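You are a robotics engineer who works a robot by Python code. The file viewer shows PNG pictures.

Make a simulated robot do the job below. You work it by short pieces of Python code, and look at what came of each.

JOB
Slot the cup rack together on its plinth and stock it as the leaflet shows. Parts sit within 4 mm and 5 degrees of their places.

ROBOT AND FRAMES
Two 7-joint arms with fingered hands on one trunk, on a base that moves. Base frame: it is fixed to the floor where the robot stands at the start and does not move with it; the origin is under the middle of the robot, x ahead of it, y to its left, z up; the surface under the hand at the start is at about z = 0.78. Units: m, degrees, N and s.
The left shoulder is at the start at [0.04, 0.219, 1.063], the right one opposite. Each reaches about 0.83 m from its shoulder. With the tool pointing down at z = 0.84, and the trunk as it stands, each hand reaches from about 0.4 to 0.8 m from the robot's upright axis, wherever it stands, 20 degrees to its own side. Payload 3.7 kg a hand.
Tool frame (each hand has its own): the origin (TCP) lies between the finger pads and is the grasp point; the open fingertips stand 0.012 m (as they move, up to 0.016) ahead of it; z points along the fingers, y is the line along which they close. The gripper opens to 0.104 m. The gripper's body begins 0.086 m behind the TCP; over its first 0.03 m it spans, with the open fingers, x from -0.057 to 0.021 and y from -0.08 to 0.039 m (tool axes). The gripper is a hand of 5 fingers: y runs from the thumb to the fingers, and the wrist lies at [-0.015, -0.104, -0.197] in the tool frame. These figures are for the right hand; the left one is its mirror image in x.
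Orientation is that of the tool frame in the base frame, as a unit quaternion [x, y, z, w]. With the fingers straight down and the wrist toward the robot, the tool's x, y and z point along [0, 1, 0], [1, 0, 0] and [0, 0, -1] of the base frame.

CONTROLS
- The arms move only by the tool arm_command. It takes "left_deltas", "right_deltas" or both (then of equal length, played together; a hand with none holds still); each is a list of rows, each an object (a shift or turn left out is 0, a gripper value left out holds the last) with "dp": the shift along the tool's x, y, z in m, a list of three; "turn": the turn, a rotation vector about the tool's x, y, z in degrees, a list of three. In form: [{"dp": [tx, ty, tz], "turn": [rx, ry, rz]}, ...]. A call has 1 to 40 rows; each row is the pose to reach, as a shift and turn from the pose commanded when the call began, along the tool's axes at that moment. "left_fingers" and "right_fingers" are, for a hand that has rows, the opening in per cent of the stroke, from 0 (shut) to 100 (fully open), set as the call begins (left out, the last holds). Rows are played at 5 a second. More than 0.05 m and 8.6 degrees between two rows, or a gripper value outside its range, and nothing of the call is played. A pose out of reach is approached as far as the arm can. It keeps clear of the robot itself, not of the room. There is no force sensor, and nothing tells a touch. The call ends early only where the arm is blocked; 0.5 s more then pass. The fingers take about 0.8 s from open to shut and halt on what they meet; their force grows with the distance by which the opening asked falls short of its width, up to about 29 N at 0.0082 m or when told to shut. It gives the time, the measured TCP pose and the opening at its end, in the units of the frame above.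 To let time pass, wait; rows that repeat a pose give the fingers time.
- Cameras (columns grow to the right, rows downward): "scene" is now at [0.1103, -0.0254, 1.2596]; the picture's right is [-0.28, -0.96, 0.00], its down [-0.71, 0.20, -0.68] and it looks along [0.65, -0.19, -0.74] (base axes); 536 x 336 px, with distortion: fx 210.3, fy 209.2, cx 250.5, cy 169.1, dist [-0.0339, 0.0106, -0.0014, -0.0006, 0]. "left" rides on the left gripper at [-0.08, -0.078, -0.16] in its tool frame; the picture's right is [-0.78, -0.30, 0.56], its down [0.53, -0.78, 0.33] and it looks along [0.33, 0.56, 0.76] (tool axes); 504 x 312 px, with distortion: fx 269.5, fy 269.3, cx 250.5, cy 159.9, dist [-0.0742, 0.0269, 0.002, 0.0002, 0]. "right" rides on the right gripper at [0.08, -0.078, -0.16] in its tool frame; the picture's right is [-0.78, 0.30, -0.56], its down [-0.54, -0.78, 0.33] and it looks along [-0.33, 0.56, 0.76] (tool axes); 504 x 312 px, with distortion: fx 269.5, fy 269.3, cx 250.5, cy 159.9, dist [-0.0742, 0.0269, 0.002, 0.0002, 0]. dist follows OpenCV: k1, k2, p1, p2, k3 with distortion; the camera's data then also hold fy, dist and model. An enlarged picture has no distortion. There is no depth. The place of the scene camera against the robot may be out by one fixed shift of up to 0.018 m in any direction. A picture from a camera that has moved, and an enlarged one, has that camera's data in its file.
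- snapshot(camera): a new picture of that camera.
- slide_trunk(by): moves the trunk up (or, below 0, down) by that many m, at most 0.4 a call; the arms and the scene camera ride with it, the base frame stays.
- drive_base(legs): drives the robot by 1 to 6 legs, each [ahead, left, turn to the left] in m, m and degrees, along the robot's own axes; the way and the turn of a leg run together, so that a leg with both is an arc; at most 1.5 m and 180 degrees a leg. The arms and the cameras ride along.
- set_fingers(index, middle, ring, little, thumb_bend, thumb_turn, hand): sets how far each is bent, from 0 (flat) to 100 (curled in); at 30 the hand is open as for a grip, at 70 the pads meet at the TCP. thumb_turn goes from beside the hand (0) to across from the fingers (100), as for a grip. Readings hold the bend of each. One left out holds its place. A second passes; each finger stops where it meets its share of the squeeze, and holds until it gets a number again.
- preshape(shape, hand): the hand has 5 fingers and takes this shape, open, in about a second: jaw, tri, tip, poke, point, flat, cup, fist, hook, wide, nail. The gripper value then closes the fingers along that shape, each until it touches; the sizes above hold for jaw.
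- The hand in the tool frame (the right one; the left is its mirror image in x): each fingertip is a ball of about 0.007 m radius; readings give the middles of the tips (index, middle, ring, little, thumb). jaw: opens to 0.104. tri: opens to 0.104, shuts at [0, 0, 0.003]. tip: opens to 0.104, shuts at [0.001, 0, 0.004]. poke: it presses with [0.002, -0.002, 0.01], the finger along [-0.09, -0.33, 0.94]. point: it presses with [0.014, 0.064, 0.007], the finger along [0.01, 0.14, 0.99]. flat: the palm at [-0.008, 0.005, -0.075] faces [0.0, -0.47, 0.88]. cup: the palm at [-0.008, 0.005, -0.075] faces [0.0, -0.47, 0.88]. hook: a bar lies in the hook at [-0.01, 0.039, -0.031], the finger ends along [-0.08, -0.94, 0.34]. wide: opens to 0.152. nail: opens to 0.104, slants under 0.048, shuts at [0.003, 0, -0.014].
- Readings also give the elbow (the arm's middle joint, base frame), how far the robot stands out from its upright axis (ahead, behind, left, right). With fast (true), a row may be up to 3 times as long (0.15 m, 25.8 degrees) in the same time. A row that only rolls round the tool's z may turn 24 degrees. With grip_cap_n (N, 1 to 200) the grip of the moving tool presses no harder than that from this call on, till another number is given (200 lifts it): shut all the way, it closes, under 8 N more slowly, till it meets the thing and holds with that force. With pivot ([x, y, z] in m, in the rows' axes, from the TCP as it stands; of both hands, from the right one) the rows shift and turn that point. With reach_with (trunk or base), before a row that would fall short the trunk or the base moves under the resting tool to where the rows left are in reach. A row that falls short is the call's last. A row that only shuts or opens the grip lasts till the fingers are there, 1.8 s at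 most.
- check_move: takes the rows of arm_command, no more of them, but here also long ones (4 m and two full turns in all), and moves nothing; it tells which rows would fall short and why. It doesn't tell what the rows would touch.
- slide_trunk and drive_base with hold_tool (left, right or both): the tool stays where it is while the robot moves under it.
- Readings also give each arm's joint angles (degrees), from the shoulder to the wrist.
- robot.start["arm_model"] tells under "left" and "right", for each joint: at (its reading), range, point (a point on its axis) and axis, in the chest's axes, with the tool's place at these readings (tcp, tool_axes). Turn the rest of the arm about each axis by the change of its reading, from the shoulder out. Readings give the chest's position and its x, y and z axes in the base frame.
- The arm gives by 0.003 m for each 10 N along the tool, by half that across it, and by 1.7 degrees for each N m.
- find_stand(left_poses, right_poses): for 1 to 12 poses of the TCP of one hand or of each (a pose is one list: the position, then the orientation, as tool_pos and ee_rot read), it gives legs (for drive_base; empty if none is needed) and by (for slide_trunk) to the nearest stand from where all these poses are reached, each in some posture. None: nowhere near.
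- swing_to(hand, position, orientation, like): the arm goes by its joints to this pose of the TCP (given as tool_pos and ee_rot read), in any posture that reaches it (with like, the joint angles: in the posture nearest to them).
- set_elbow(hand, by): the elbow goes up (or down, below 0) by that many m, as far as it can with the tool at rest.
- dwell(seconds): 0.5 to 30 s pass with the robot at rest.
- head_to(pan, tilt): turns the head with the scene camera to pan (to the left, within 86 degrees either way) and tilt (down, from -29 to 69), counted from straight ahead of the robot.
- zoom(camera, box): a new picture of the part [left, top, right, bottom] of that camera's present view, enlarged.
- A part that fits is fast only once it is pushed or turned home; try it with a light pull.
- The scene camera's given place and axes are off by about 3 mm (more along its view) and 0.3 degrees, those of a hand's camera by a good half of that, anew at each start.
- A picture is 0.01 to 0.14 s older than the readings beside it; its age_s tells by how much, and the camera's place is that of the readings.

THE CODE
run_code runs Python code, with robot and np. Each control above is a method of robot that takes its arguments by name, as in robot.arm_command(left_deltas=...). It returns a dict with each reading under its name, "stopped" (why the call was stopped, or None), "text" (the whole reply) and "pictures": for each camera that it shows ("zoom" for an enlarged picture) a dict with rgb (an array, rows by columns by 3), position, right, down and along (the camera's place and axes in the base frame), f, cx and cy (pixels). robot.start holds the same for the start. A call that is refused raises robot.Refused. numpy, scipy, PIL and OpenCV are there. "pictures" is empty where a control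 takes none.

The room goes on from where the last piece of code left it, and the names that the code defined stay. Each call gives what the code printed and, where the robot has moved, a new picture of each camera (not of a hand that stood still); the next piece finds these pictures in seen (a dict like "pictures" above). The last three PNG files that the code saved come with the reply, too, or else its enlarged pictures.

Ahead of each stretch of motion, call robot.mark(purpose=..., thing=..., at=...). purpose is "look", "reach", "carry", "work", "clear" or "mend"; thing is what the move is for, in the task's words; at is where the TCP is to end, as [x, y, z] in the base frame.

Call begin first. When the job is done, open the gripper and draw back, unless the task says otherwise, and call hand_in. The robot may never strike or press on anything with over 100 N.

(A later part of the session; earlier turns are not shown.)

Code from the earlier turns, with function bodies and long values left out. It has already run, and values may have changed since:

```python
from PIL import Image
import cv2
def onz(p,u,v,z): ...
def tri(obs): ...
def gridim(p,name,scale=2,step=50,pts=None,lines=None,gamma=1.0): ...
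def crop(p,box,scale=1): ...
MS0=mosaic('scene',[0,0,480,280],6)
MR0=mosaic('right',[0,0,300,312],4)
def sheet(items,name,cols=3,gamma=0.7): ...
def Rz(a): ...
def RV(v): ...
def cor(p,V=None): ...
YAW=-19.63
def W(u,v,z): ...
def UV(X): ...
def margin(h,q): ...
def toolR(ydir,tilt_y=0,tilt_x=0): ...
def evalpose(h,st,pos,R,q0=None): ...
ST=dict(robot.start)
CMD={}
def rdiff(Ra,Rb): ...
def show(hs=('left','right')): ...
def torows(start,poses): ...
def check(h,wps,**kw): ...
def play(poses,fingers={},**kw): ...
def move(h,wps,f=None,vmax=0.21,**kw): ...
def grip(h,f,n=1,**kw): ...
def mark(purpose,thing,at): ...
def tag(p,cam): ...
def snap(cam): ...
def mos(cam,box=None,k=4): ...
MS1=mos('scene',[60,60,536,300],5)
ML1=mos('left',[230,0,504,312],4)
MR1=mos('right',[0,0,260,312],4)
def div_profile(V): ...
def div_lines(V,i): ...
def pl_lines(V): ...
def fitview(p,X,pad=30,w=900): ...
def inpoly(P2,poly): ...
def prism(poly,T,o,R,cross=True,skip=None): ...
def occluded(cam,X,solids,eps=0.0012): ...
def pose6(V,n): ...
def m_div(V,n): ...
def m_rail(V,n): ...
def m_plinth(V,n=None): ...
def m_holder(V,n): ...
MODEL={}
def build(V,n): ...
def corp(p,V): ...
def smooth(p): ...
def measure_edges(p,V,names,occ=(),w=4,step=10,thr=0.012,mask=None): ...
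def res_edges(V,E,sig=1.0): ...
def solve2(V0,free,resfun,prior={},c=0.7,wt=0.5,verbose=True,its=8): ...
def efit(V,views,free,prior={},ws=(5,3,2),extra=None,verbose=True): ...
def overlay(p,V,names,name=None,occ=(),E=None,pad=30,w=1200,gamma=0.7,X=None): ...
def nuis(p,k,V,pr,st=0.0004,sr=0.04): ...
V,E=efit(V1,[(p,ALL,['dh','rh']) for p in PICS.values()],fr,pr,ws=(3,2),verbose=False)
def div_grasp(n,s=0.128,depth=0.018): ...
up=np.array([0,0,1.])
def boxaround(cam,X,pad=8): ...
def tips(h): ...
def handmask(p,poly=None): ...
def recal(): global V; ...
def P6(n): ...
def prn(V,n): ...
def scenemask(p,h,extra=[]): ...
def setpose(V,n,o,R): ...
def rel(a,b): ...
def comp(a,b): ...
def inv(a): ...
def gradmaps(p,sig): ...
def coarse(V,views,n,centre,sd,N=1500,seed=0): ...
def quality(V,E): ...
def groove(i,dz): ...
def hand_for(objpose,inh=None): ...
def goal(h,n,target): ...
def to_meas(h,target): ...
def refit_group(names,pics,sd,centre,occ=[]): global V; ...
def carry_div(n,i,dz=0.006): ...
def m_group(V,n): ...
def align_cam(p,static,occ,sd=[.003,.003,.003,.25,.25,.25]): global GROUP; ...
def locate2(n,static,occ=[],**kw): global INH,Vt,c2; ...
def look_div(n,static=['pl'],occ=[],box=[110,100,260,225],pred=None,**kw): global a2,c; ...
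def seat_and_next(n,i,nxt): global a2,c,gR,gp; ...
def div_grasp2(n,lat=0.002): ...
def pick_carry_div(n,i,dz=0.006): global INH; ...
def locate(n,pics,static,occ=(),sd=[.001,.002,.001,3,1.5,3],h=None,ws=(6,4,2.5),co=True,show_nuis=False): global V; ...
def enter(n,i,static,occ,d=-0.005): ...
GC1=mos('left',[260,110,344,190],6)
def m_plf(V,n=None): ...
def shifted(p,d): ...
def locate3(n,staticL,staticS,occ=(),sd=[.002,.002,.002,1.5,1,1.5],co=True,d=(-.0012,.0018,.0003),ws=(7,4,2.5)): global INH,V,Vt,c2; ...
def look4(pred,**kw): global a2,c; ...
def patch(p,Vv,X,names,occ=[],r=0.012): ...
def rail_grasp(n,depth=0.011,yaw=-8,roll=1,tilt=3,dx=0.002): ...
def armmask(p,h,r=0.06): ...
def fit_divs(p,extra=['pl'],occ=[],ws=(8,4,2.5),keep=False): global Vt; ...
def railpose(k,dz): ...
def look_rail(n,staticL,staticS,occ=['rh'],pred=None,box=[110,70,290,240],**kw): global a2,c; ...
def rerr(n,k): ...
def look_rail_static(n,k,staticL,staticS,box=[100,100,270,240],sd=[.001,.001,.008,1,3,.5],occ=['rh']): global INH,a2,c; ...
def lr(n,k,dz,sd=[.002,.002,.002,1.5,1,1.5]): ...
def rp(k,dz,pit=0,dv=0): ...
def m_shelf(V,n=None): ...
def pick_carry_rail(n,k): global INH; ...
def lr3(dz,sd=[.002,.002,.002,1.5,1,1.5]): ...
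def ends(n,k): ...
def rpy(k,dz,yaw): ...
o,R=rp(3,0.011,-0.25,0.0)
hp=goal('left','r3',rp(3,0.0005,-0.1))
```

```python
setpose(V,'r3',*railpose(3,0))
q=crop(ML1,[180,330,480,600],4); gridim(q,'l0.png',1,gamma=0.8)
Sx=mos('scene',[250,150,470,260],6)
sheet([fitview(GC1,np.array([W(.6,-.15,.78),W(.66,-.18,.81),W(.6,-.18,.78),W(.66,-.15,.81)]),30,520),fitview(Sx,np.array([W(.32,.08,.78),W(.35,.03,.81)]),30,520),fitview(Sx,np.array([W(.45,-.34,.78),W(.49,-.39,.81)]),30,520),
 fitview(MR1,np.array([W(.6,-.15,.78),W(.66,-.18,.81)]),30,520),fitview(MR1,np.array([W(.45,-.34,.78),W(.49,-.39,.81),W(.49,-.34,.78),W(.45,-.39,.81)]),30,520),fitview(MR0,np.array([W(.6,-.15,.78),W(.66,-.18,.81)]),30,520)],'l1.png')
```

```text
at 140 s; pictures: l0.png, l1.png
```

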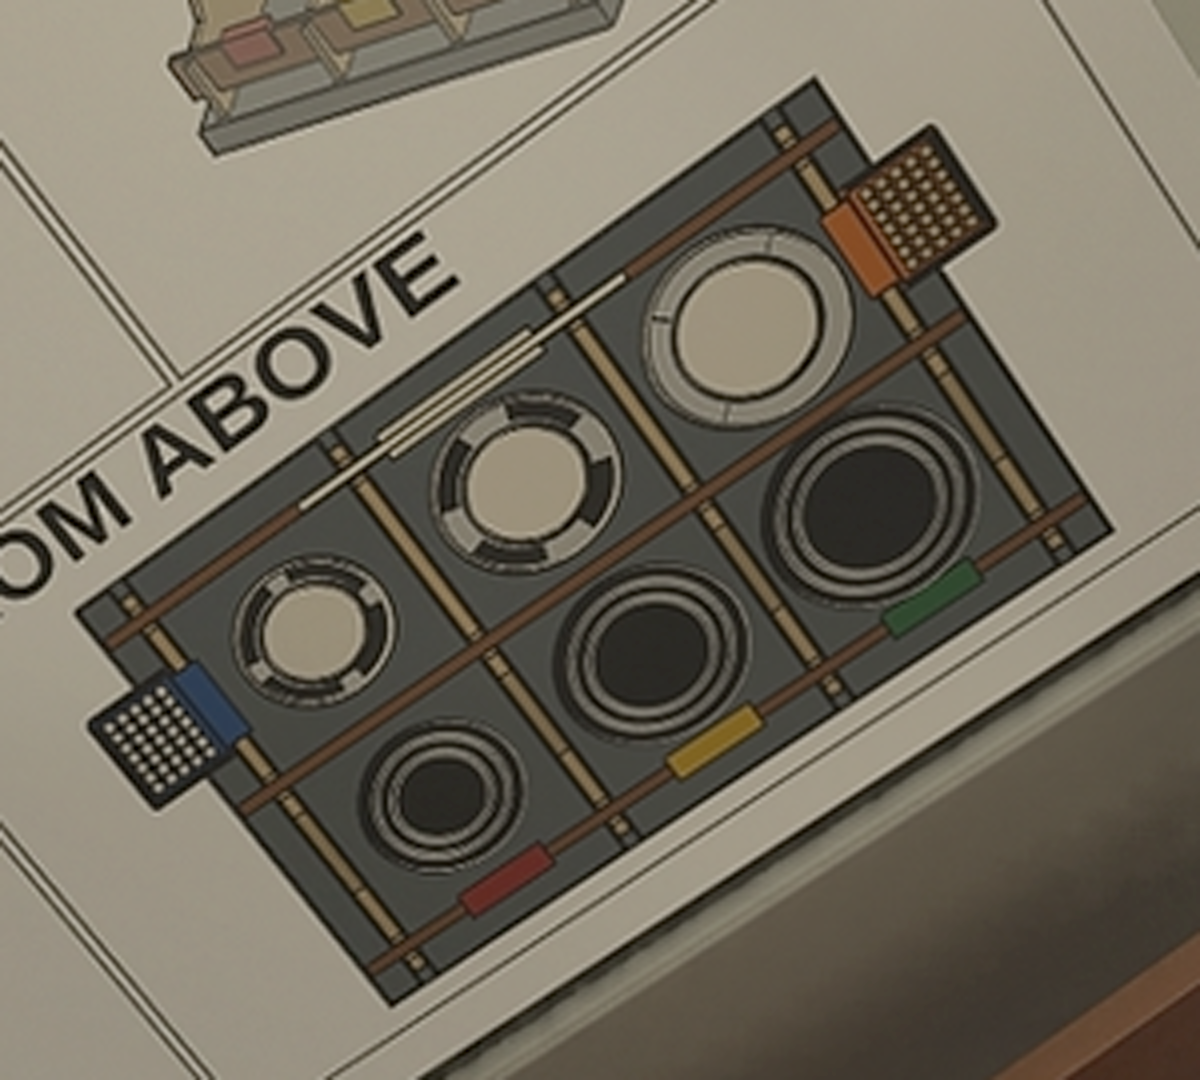

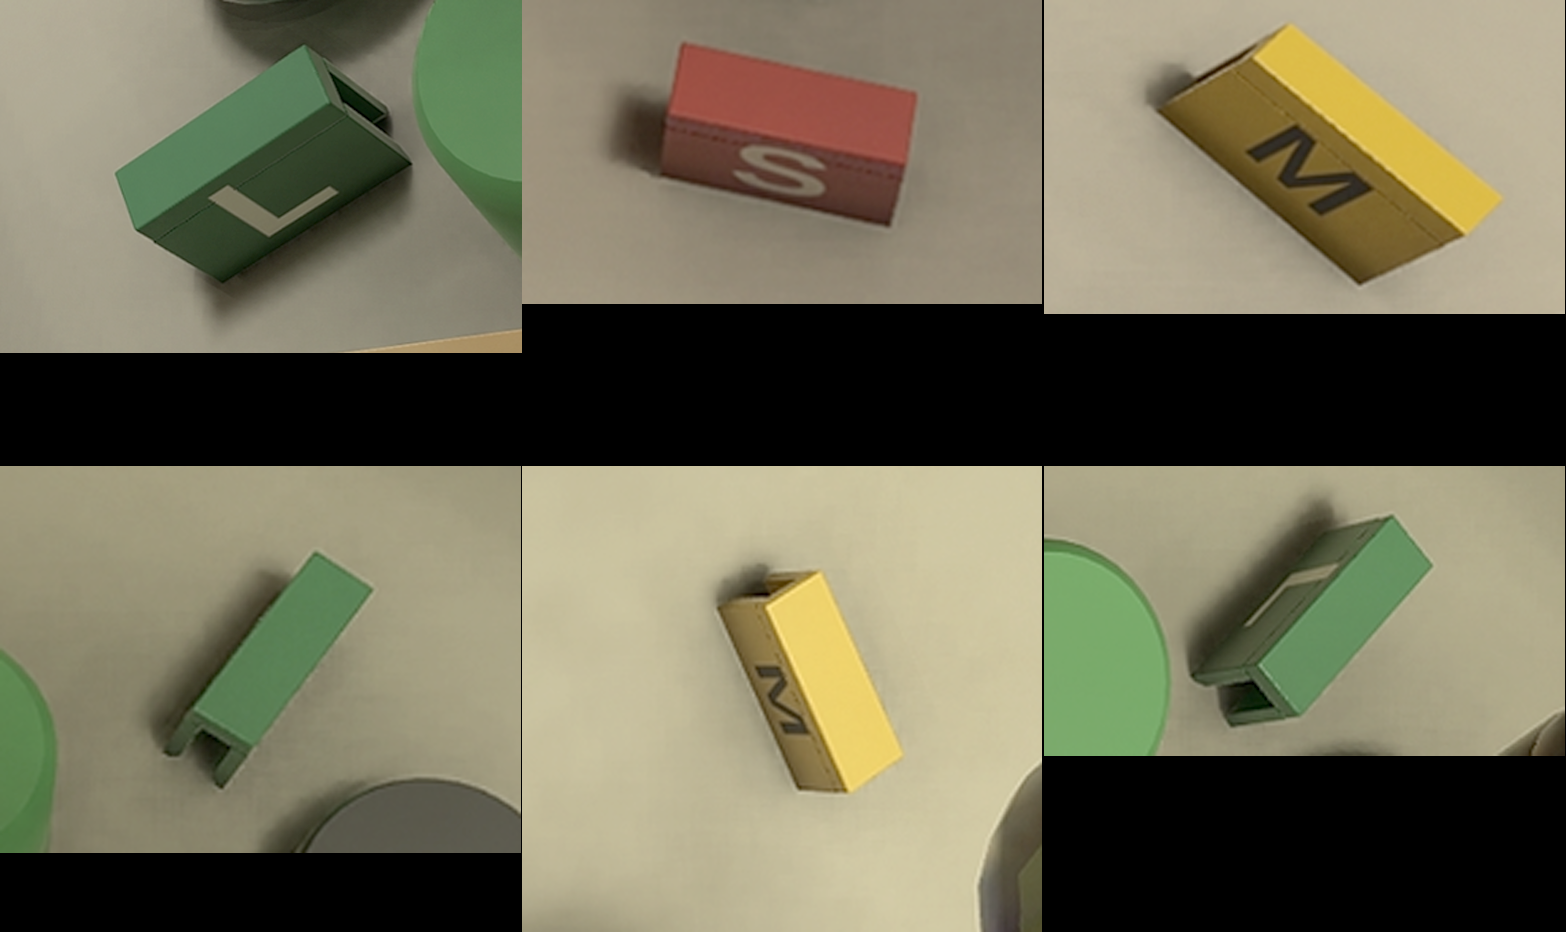

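```python
D_,L_=V['D']*500,V['L']*500
Hh=cv2.getPerspectiveTransform(np.float32([(77,610),(816,77),(1113,530),(391,1005)]),np.float32([(-L_,-D_),(L_,-D_),(L_,D_),(-L_,D_)])*3+np.float32([660,380]))
rect=cv2.warpPerspective(q['rgb'],Hh,(1320,760),flags=cv2.INTER_CUBIC); rect=(255*(rect/255.)**0.7).astype(np.uint8)
for x in (-100,0,100): cv2.line(rect,(660+3*x,0),(660+3*x,760),(0,255,255),1)
for y in (-47,47): cv2.line(rect,(0,380+3*y),(1320,380+3*y),(0,255,255),1)
Image.fromarray(rect).save('l0.png')
def m_clip(V,n):
    "local x: from the lettered front to the back; y along the rail; z=0 at the top"
    o,R=pose6(V,n); w=V['Cw']/2;g=V['Cg']/2
    pr=[(-w,0),(w,0),(w,-V['Chb']),(g+.001,-V['Chb']),(g,-V['Chb']+.001),(g,-V['Ct']),(-g,-V['Ct']),(-g,-V['Chf']+.001),(-g-.001,-V['Chf']),(-w,-V['Chf'])]
    return prism(pr,V['Cl'],o,R)
for n in ['cr','cy','cg']: MODEL[n]=m_clip
V.update(Cw=.0128,Cg=.0068,Chb=.027,Chf=.027,Ct=.004,Cl=.04)
setpose(V,'cr',W(.339,.056,.806),Rz(YAW+6)); setpose(V,'cy',W(.4725,-.3685,.806),Rz(YAW-38)); setpose(V,'cg',W(.6283,-.1658,.806),Rz(YAW-94))
def refine_obj(n,pics,sd=[.003,.003,.001,3,3,4],occ=[]):
    global V
    V=coarse(V,[(p,[n],occ) for p in pics],n,pose6(V,n)[0],sd)
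CP=dict(cr=[MS0,MS1,Sx],cy=[MS0,MS1,Sx,MR1],cg=[MS0,Sx,MR0,MR1,GC1])
for n in CP: refine_obj(n,CP[n])
Vt=dict(V);pr2={};f2=nuis(Sx,'Sx',Vt,pr2,.0005,.05)+nuis(GC1,'GC1',Vt,pr2,.001,.08)+['Cw','Cg','Chb','Chf','Ct','Cl']+P6('cr')+P6('cy')+P6('cg')
for n in CP: pr2[n+'pit']=(0,5); pr2[n+'roll']=(0,0.5)
Vt,E=efit(Vt,[(p,[n],[]) for n in CP for p in CP[n]],f2,pr2,ws=(5,3,2)); print(quality(Vt,E))
V=Vt
for n in CP: prn(V,n)
sheet([overlay(p,V,[n],w=380,gamma=1,pad=12) for n,p in [('cg',GC1),('cg',MR0),('cg',MR1),('cr',Sx),('cr',MS0),('cy',MR1),('cy',Sx),('cg',Sx)]],'l1.png',cols=4)
```

```text
n 505 med 0.13 Cw=0.0127(0.0001) Cg=0.0068(0.0005) Chb=0.0251(0.0008) Chf=0.0276(0.0004) Ct=0.0057(0.0008) Cl=0.0400(0.0002) crx=0.3388(0.0012) cry=-0.0621(0.0003) crz=0.8060(0.0025) cryaw=-12.5266(0.5837) crroll=0.0144(0.4676) crpit=0.3273(0.6708) cyx=0.3225(0.0002) cyy=-0.5080(0.0004) cyz=0.8062(0.0004) cyyaw=-57.6933(0.6601) cyroll=-0.1473(0.4298) cypit=0.1669(0.8747) cgx=0.5369(0.0004) cgy=-0.3694(0.0004) cgz=0.8062(0.0007) cgyaw=-112.8042(0.3558) cgroll=-0.1237(0.3720) cgpit=0.2514(0.6007)
[('scene', 'cr', 50, 0.94), ('scene', 'cr', 34, 0.97), ('scene', 'cr', 42, 0.98), ('scene', 'cy', 53, 0.91), ('scene', 'cy', 43, 0.95), ('scene', 'cy', 56, 0.86), ('right', 'cy', 31, 0.74), ('scene', 'cg', 25, 0.92), ('scene', 'cg', 28, 0.89), ('right', 'cg', 33, 0.91), ('right', 'cg', 22, 0.77), ('left', 'cg', 88, 0.94)]
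cr [0.34   0.0553 0.806 ] yaw 7.1 roll 0.01 pit 0.33
cy [ 0.4744 -0.3702  0.8062] yaw -38.06 roll -0.15 pit 0.17
cg [ 0.6298 -0.1675  0.8062] yaw -93.17 roll -0.12 pit 0.25
at 140 s; pictures: l0.png, l1.png
```

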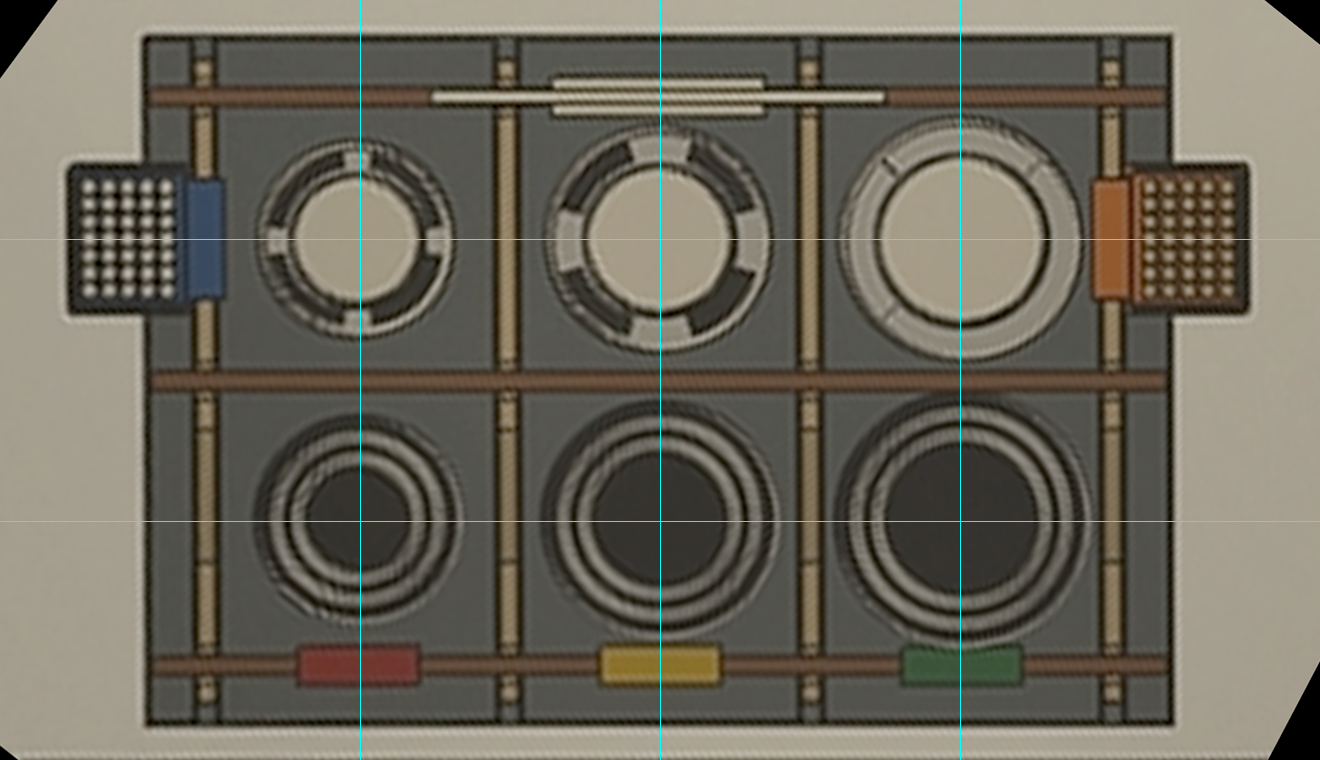

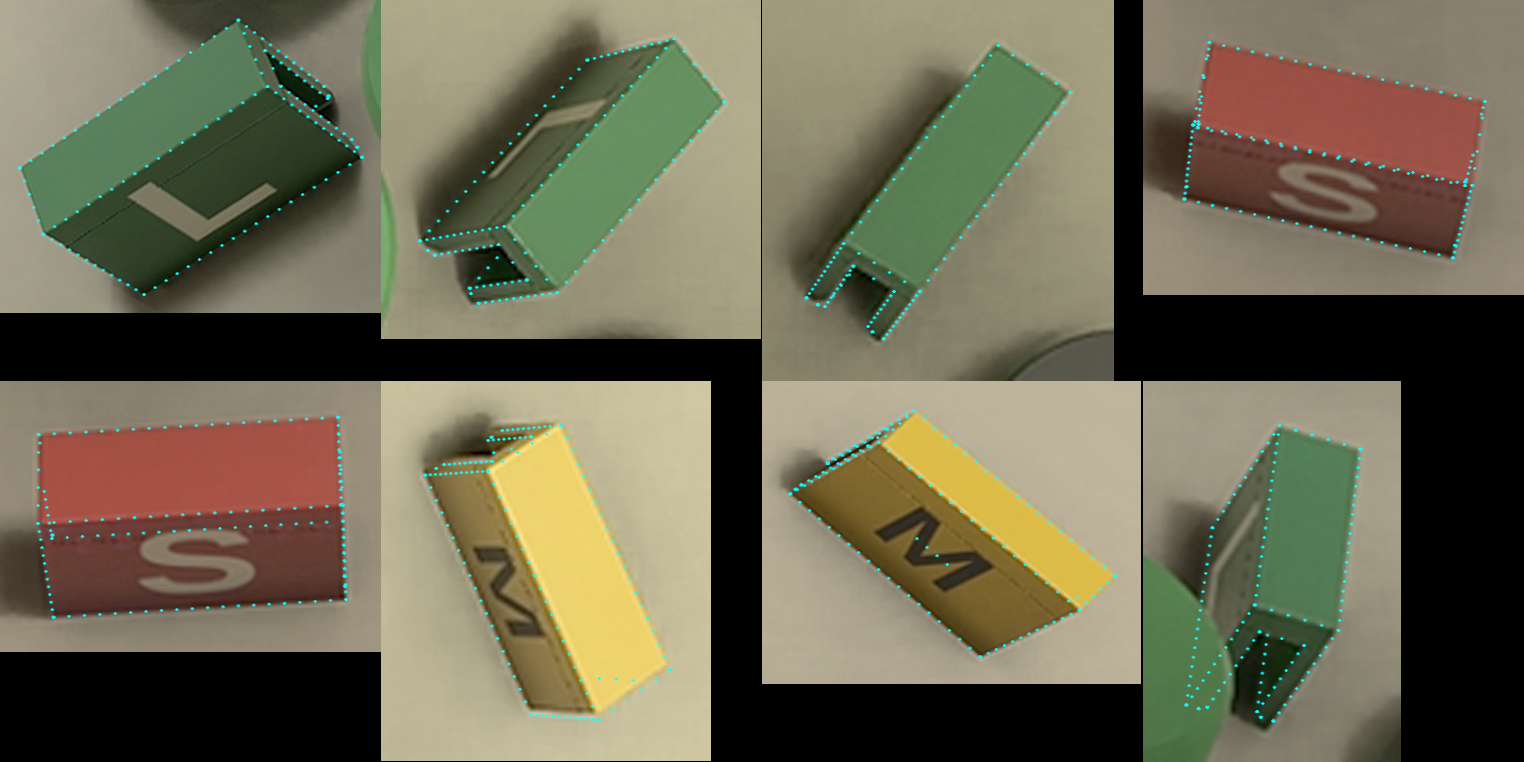

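```python
V['Chb']=V['Chf']=0.0273
for n in CP: V[n+'pit']=0.;V[n+'roll']=0.;V[n+'z']=0.8062
BB=np.array([W(.36,.12,.78),W(.46,-.06,.88),W(.36,-.06,.78),W(.46,.12,.88)])
qa=fitview(Sx,BB,10,1100); qb=fitview(MS0,BB,10,1100); gridim(qa,'l0.png',1,gamma=0.7); gridim(qb,'l1.png',1,gamma=0.7)
def clip_end_grasp(n,tilt=45,depth=0.0035):
    o,R=pose6(V,n); gR=toolR(V[n+'yaw']-YAW-90,tilt)
    return o-up*depth-gR@np.array([0,0,0.0035]),gR
gp,gR=clip_end_grasp('cr'); p0,R0_=CMD['left']; print(UV(gp),UV(gp+gR@[.015,-.104,-.197]),UV(gp+gR@[-.08,-.078,-.16]))
wps=[(p0+up*0.08,None,0.03),(W(0.36,0.09,0.97),gR,0.05),(gp+W(-0.012,0,0.04),gR,0.015),(gp,gR)]
check('left',wps)
```

```text
[0.3375 0.055  0.8052] [0.197  0.1423 0.9551] [0.1595 0.1115 0.8617]
20 left hand would fall short: row 12, 13, 14, 15, 16, 17, 18 (row 12: joint 4 at its end (1 is at the shoulder); short by 0.018 m and 5.0 degrees; another posture of the arm reaches the last pose; with reach_with the robot looks for a place from which the rows are in reach)
left fingertips at the last pose, as now bent (base frame): [[0.331, -0.079, 0.798], [0.343, -0.082, 0.81], [0.352, -0.084, 0.825], [0.353, -0.086, 0.843], [0.343, -0.044, 0.802]]
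at 140 s; pictures: scene, l0.png, l1.png
```

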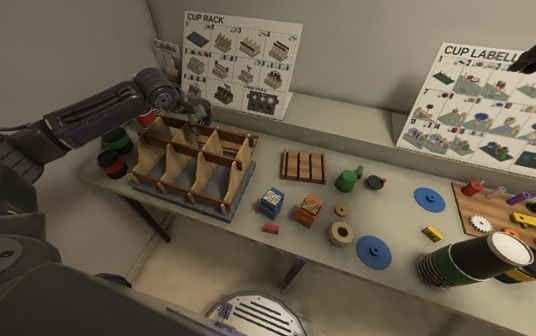

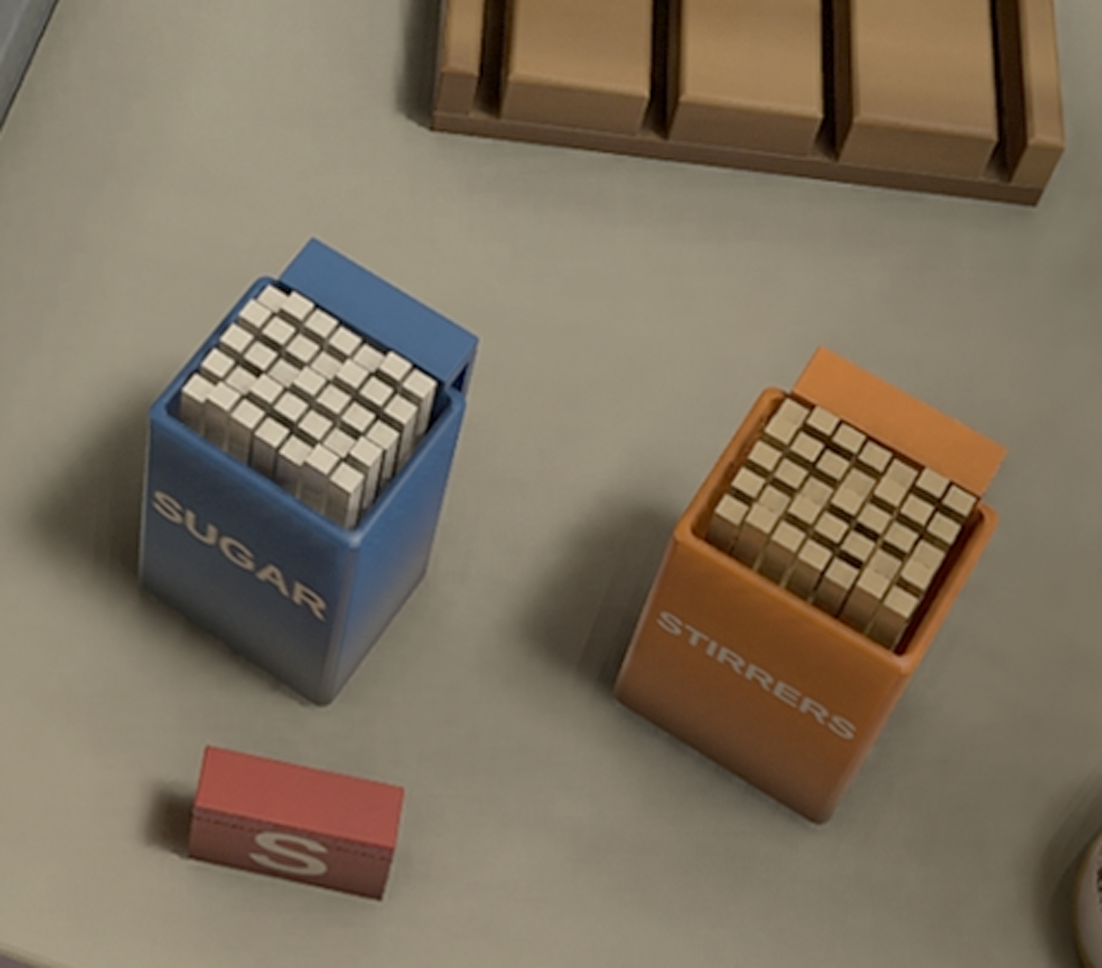

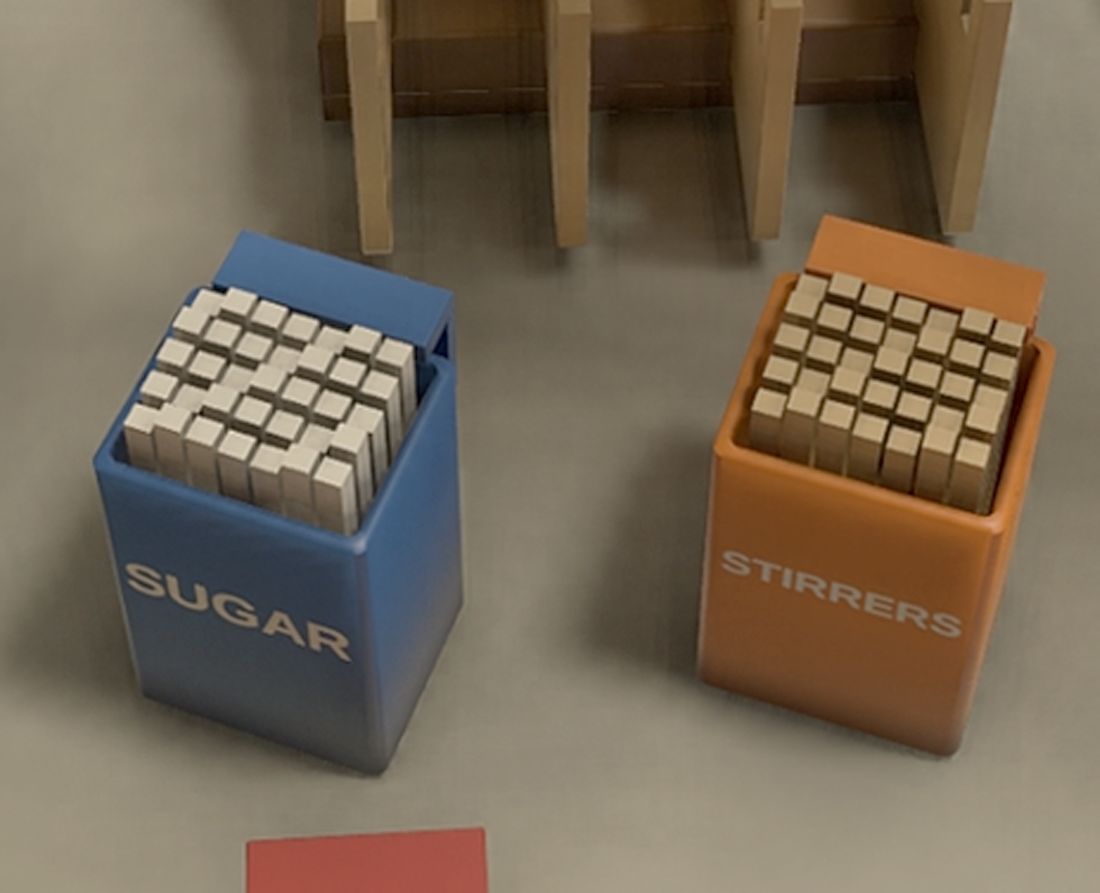

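```python
def m_bin(V,n):
    "local x: from the lettered face to the hook; z=0 at the top of the hook; x=0 at the middle of the hook's gap"
    o,R=pose6(V,n); g=V['Bg']/2; xb=-g; xf=xb-V['Bd']; zt=-V['Bz']; zb=-V['Bh']; rr=0.001
    body=prism([(xf+rr,zt-rr),(xb-rr,zt-rr),(xb-rr,zb+rr),(xf+rr,zb+rr)],V['Bw']-2*rr,o,R)
    hook=prism([(xb-V['Bt0'],0),(g+V['Bt'],0),(g+V['Bt'],-V['Bl']),(g,-V['Bl']),(g,-V['Btt']),(xb,-V['Btt']),(xb,zt),(xb-V['Bt0'],zt)],V['Bhw'],o,R)
    st=prism([(xf+.004,zt),(xb-.004,zt),(xb-.004,zt+.016),(xf+.004,zt+.016)],.041,o,R)
    return dict(A=np.concatenate([body['A'],hook['A']]),B=np.concatenate([body['B'],hook['B']]),solid=body['solid']+hook['solid']+st['solid'])
MODEL['bb']=MODEL['bo']=m_bin
ca,cb=cor(qa),cor(qb)
o1,e=tri([(ca,820,347),(cb,826,214),(cor(MR0),301,1046)]);o2,e2=tri([(ca,1005,448),(cb,1046,273),(cor(MR0),354,1164)]);print(UV(o1),e,UV(o2),e2)
zt=(o1[2]+o2[2])/2
b1,b2=onz(ca,312,238,zt),onz(ca,479,337,zt);print(UV(b1),UV(b2))
V.update(Bg=.0068,Bd=.04,Bz=.008,Bh=zt-0.779,Bw=.05,Bt0=.003,Bt=.003,Bl=.025,Btt=.005,Bhw=.04)
for n,(p1,p2) in dict(bo=(o1,o2),bb=(b1,b2)).items():
    d=(p1-p2)*[1,1,0];d/=np.linalg.norm(d);x=np.array([d[1],-d[0],0]); setpose(V,n,np.array([*((p1+p2)/2-x*.0064)[:2],zt]),np.stack([x,d,up],1))
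Vt=dict(V);pr2={'Bg':(.0068,.0003)};f2=['Bd','Bz','Bh','Bw','Bt0','Bt','Bl','Bhw']+[n+k for n in('bb','bo') for k in('x','y','z','yaw')]
Vt,E=efit(Vt,[(p,['bb','bo'],[]) for p in (MS0,MS1,Sx,MR0,MR1)],f2,pr2,ws=(6,4,2.5),extra=lambda V:np.array([(V['boz']-V['Bh']-0.779)/0.0002,(V['bbz']-V['boz'])/0.0001])); print(quality(Vt,E)); V=Vt
prn(V,'bb');prn(V,'bo')
sheet([overlay(p,V,['bb','bo'],w=640,gamma=1,pad=12) for p in (MS0,Sx,MR0)],'l0.png',cols=3)
def Rg(y,t): return toolR(y,t)
TK={'red pick':(W(.3375,.055,.805),Rg(-83,45)),'red up':(W(.33,.08,.9),Rg(-83,45)),'red put':(W(.339,.4437,.89),Rg(-90,45)),'yel pick':(W(.472,-.368,.805),Rg(-128,40)),'yel up':(W(.47,-.33,.9),Rg(-128,40)),'yel put':(W(.339,.3435,.89),Rg(-90,40)),'grn pick':(W(.63,-.1675,.80),Rg(-93,15)),'grn put':(W(.341,.2433,.89),Rg(0,15))}
qL=np.array(ST['left_joint angles'])
for st in [(-0.02,-0.08,0,0.12),(0.0,-0.12,0,0.12),(0.01,-0.2,0,0.12),(0.0,-0.15,-15,0.12),(0.02,-0.25,0,0.1)]:
    print(st)
    for k,(p_,R_) in TK.items():
        q_,e,el=evalpose('left',st,p_,R_,qL); print('  ',k,q_.round(0),round(e,3),round(margin('left',q_)),el.round(2))
```

```text
[ 0.4434 -0.0185  0.857 ] [0.3, 0.5, 0.5] [ 0.4322 -0.056   0.8576] [0.0, 0.0, 0.0]
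[0.4334 0.0839 0.8573] [0.4221 0.046  0.8573]
n 575 med 0.48 Bd=0.0402(0.0002) Bz=0.0055(0.0004) Bh=0.0864(0.0005) Bw=0.0516(0.0001) Bt0=0.0071(0.0019) Bt=0.0023(0.0002) Bl=0.0293(0.0024) Bhw=0.0399(0.0003) bbx=0.4204(0.0002) bby=-0.0784(0.0002) bbz=0.8577(0.0003) bbyaw=-37.2941(0.2589) box=0.3953(0.0002) boy=-0.1785(0.0001) boz=0.8576(0.0003) boyaw=-35.8422(0.2009)
[('scene', 'bb', 91, 0.76), ('scene', 'bo', 93, 0.83), ('scene', 'bb', 56, 0.7), ('scene', 'bo', 63, 0.89), ('scene', 'bb', 66, 0.59), ('scene', 'bo', 77, 0.79), ('right', 'bb', 47, 0.68), ('right', 'bo', 64, 0.72), ('right', 'bo', 16, 0.38)]
bb [0.4223 0.0674 0.8577] yaw -17.66 roll 0.0 pit 0.0
bo [ 0.4323 -0.0354  0.8576] yaw -16.21 roll 0.0 pit 0.0
(-0.02, -0.08, 0, 0.12)
   red pick [ 22.  61. -72. 131.  -6. -36.  -2.] 0.0 13 [0.09 0.41 1.03]
   red up [ 31.  73. -66. 143.  14. -37.  -8.] 0.013 1 [0.08 0.44 1.09]
   red put [ 108.  105. -129.   86.  149.  -57. -154.] 0.0 15 [-0.04  0.45  1.15]
   yel pick [  62.  -20.  -86.   34.  107.  -36. -112.] 0.0 3 [0.27 0.01 1.05]
   yel up [ 70.  -6. -84.  62.  94. -40. -87.] 0.0 17 [0.31 0.09 1.08]
   yel put [  85.  104. -112.  107.  143.  -39. -139.] 0.0 21 [-0.04  0.45  1.18]
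   grn pick [ 66. -11. -63.  18.  88. -53. -86.] 0.038 12 [0.3  0.06 1.07]
   grn put [ 36.  79. -58. 140.  28. -78.  61.] 0.0 4 [0.07 0.45 1.12]
(0.0, -0.12, 0, 0.12)
   red pick [ 15.  70. -68. 133. -13. -29.   4.] 0.0 11 [0.08 0.39 1.06]
   red up [ 24.  85. -64. 143.   6. -24.  -1.] 0.018 1 [0.06 0.41 1.15]
   red put [ 113.  107. -131.   77.  148.  -66. -157.] 0.0 15 [-0.03  0.41  1.14]
   yel pick [ 62.  -8. -90.  56.  98. -32. -97.] 0.0 15 [0.31 0.04 1.04]
   yel up [ 69.   3. -85.  76.  88. -39. -79.] 0.0 26 [0.34 0.1  1.07]
   yel put [  95.  108. -118.  102.  142.  -48. -142.] 0.0 22 [-0.04  0.41  1.17]
   grn pick [ 70. -12. -61.   8.  93. -56. -96.] 0.001 6 [0.33 0.02 1.08]
   grn put [ 31.  91. -57. 140.  28. -65.  63.] 0.0 4 [0.05 0.42 1.18]
(0.01, -0.2, 0, 0.12)
   red pick [  4.  84. -60. 129. -42. -15.  37.] 0.0 15 [0.06 0.33 1.13]
   red up [ 47. 103. -90. 141. -11.  -6.  16.] 0.0 3 [0.01 0.33 1.22]
   red put [ 118.   96. -146.   52.  163.  -79. -171.] 0.004 1 [0.04 0.34 1.16]
   yel pick [ 63.   8. -92.  75.  94. -30. -91.] 0.0 31 [0.33 0.05 1.04]
   yel up [ 66.  17. -81.  91.  87. -42. -79.] 0.0 40 [0.33 0.09 1.06]
   yel put [ 101.  106. -122.   84.  147.  -63. -151.] 0.0 17 [-0.02  0.33  1.16]
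   grn pick [ 63.   9. -65.  40.  92. -57. -84.] 0.0 32 [0.33 0.05 1.05]
   grn put [ 31. 105. -63. 132.  29. -43.  61.] 0.0 12 [0.02 0.33 1.24]
(0.0, -0.15, -15, 0.12)
   red pick [  7.  89. -78. 136. -58. -39.  54.] 0.0 8 [0.18 0.36 1.16]
   red up [  68.  116. -123.  143.  -62.  -10.   60.] 0.027 1 [0.06 0.37 1.22]
   red put [ 10. 107. -98.  68.  42.  80. -26.] 0.0 35 [0.16 0.35 1.25]
   yel pick [ 63.  19. -92.  81.  80. -25. -71.] 0.0 42 [0.38 0.06 1.04]
   yel up [ 64.  28. -79.  97.  75. -40. -64.] 0.0 47 [0.38 0.11 1.06]
   yel put [  7. 118. -89.  96.  40.  61. -28.] 0.0 29 [0.15 0.34 1.31]
   grn pick [ 58.  28. -63.  59.  87. -52. -67.] 0.0 51 [0.37 0.12 1.03]
   grn put [ 35. 120. -83. 143.  10. -45.  87.] 0.0 1 [0.09 0.35 1.3 ]
(0.02, -0.25, 0, 0.1)
   red pick [ 43.  95. -99. 128. -88. -11.  85.] 0.0 16 [0.05 0.29 1.17]
   red up [ 40. 113. -83. 137.  20.   8. -13.] 0.0 7 [-0.01  0.27  1.24]
   red put [ 119.   94. -146.   42.  163.  -86. -171.] 0.022 1 [0.06 0.29 1.14]
   yel pick [ 62.  18. -89.  87.  90. -33. -87.] 0.0 41 [0.33 0.05 1.02]
   yel up [ 65.  26. -77. 100.  88. -46. -79.] 0.0 44 [0.33 0.09 1.04]
   yel put [ 102.  104. -120.   71.  148.  -73. -154.] 0.0 16 [-0.    0.28  1.14]
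   grn pick [ 62.  19. -64.  51.  92. -60. -81.] 0.0 42 [0.33 0.06 1.03]
   grn put [ 37. 112. -69. 127.  39. -32.  51.] 0.0 17 [0.   0.27 1.25]
at 140 s; pictures: l0.png
```

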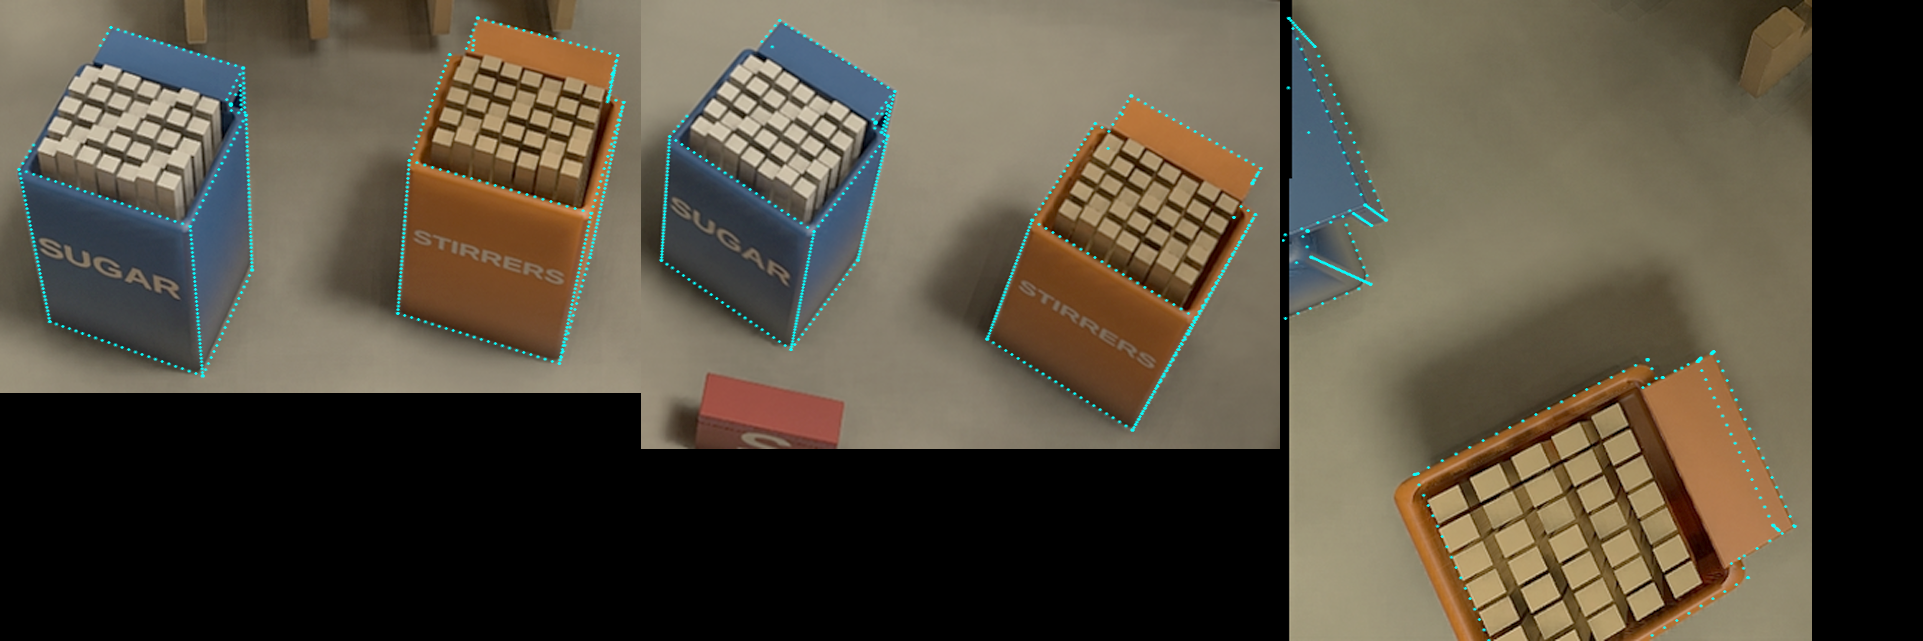

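```python
import inspect, time
names=['meas','sync','upd','show','mark','plan','check','move','play','grip','toolR','to_meas','goal','hand_for','evalpose','clip_end_grasp','locate3','tips','snap','mos','overlay','handmask','scenemask','armmask','efit','coarse','quality','refine_obj','fitcircle','prism','ik2']
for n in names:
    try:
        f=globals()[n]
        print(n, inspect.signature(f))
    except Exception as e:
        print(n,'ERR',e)
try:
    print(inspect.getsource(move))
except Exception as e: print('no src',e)
print({k:(np.round(v,4) if not isinstance(v,dict) else v) for k,v in V.items()})
print(ST.keys())
show()
```

```text
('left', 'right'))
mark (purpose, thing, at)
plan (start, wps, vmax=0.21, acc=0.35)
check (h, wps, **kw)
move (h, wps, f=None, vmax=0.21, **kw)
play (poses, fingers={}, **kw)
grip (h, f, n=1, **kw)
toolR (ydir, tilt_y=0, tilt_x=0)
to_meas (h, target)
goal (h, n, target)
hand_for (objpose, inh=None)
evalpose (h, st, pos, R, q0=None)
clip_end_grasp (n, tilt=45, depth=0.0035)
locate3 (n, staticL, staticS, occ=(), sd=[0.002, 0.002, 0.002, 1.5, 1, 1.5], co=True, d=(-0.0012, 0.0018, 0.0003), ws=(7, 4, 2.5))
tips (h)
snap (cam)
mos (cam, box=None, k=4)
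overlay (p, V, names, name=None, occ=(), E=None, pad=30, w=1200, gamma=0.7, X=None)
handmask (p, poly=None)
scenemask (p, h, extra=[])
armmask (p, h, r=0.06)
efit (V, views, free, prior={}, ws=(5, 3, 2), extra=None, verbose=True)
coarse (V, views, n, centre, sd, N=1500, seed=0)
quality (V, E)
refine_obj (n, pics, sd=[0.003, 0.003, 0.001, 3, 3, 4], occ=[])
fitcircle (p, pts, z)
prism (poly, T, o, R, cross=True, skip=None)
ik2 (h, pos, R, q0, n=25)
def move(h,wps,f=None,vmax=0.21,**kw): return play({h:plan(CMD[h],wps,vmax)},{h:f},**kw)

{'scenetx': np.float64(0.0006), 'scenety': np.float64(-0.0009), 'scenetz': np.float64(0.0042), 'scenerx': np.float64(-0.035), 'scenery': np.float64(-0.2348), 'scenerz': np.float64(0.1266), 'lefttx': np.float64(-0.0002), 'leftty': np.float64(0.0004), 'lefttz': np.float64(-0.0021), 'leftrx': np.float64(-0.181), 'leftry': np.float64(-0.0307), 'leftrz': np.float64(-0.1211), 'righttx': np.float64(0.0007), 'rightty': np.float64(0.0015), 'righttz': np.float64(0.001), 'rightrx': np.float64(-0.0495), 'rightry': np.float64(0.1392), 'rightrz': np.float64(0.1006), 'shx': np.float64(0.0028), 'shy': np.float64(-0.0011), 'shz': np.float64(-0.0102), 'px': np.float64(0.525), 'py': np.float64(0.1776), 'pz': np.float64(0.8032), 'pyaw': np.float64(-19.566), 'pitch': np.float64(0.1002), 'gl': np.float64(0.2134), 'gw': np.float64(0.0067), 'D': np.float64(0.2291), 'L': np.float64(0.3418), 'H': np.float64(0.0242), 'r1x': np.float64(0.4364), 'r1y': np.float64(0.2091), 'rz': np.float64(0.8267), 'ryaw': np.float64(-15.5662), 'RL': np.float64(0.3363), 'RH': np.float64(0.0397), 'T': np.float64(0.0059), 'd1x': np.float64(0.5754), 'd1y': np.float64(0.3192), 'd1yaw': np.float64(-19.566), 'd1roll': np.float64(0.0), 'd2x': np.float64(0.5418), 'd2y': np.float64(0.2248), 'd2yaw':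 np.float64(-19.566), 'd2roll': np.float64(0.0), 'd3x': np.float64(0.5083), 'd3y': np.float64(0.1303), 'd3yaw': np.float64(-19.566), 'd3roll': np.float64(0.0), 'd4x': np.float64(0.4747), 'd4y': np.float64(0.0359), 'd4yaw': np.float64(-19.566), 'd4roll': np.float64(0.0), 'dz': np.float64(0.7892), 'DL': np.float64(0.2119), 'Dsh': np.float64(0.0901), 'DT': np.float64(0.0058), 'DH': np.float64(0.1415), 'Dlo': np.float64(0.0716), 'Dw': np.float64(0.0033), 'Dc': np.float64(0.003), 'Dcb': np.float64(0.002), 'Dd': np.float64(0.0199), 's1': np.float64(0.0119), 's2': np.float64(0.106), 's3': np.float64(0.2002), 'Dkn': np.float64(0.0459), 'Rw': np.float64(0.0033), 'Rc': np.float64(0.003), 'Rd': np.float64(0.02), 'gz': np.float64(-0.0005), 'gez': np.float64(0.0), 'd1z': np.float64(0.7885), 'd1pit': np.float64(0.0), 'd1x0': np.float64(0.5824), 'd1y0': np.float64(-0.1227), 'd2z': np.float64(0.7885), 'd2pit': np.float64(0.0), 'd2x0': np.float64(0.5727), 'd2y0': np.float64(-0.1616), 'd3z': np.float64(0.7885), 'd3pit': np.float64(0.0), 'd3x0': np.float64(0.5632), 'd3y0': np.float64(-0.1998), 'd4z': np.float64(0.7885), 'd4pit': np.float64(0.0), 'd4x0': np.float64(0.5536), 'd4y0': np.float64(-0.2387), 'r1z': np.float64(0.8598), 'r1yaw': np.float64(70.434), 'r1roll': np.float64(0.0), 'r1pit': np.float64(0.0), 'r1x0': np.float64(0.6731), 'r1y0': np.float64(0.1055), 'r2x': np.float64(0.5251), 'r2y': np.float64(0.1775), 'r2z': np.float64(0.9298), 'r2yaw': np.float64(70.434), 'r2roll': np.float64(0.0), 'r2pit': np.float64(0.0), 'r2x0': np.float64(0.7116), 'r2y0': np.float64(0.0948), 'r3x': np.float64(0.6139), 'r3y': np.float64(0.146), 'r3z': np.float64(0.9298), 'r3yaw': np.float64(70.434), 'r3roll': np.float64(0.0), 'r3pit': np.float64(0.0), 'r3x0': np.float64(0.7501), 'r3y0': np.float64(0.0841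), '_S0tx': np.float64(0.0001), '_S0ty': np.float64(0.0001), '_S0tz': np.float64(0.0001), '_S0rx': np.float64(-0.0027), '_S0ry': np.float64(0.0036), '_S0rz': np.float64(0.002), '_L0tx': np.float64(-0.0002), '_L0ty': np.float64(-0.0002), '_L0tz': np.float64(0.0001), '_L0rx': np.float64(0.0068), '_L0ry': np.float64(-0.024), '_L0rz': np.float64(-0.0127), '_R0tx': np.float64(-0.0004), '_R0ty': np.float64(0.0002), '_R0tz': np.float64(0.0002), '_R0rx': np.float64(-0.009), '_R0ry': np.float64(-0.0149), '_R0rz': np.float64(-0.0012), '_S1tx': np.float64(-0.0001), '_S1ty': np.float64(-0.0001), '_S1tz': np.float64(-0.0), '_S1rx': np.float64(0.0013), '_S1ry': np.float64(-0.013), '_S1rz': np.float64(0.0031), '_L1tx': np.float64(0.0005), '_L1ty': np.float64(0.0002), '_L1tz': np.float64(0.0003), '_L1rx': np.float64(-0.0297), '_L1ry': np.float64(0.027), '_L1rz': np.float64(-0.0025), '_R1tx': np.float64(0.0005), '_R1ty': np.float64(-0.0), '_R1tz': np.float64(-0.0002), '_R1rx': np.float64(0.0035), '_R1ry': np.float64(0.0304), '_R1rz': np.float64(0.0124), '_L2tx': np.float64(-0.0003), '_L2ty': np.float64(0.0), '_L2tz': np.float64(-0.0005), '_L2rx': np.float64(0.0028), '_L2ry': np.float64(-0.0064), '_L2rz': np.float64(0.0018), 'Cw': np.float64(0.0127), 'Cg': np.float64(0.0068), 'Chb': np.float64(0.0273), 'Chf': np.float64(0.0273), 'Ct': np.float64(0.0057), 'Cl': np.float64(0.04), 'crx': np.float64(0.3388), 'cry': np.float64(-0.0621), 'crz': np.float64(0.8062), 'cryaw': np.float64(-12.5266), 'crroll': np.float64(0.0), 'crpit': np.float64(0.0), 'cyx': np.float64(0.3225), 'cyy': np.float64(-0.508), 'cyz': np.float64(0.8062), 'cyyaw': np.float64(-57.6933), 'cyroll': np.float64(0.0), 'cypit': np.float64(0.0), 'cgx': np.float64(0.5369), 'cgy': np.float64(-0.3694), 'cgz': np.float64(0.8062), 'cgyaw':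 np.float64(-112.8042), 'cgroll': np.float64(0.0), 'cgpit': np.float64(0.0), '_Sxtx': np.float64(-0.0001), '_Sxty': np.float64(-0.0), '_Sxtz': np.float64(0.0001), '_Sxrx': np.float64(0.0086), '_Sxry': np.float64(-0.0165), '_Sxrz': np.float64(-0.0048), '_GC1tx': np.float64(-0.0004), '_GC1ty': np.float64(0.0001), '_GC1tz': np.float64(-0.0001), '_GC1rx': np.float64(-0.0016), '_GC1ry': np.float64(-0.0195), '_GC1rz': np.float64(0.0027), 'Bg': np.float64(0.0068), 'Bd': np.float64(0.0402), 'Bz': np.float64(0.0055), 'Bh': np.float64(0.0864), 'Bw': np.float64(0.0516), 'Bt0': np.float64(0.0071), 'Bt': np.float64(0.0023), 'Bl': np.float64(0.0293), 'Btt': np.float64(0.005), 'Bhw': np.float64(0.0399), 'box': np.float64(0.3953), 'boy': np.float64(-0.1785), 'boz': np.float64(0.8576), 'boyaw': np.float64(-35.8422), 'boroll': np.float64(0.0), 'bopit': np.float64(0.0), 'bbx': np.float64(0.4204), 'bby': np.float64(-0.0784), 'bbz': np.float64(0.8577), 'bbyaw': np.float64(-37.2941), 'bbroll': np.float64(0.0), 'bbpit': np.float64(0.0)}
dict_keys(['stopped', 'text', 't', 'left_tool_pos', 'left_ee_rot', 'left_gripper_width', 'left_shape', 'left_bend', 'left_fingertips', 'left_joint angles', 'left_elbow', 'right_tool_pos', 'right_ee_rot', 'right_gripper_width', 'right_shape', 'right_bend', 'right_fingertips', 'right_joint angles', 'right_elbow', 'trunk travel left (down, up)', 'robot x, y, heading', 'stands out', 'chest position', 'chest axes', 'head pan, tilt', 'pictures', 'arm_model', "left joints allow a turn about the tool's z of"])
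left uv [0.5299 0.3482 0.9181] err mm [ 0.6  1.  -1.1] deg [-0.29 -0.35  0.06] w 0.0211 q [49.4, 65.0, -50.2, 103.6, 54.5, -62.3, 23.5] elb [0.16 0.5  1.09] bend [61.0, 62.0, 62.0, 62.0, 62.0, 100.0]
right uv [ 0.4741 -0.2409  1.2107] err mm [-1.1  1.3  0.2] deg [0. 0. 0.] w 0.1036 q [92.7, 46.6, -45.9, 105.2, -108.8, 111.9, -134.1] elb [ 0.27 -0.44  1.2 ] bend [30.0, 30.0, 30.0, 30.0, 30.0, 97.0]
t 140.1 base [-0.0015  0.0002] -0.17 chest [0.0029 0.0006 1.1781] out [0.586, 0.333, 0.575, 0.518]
at 140 s; pictures: none, as the robot has not moved
```

```python
p=snap('scene')
from PIL import Image
im=Image.fromarray(p['rgb']).resize((536*3,336*3),Image.LANCZOS); im.save('s.png')
print(MODEL.keys())
```

```text
dict_keys(['pl', 'dh', 'rh', 'd1', 'd2', 'd3', 'd4', 'r1', 'r2', 'r3', 'grp', 'plf', 'shelf', 'cr', 'cy', 'cg', 'bb', 'bo'])
at 140 s; pictures: s.png
```

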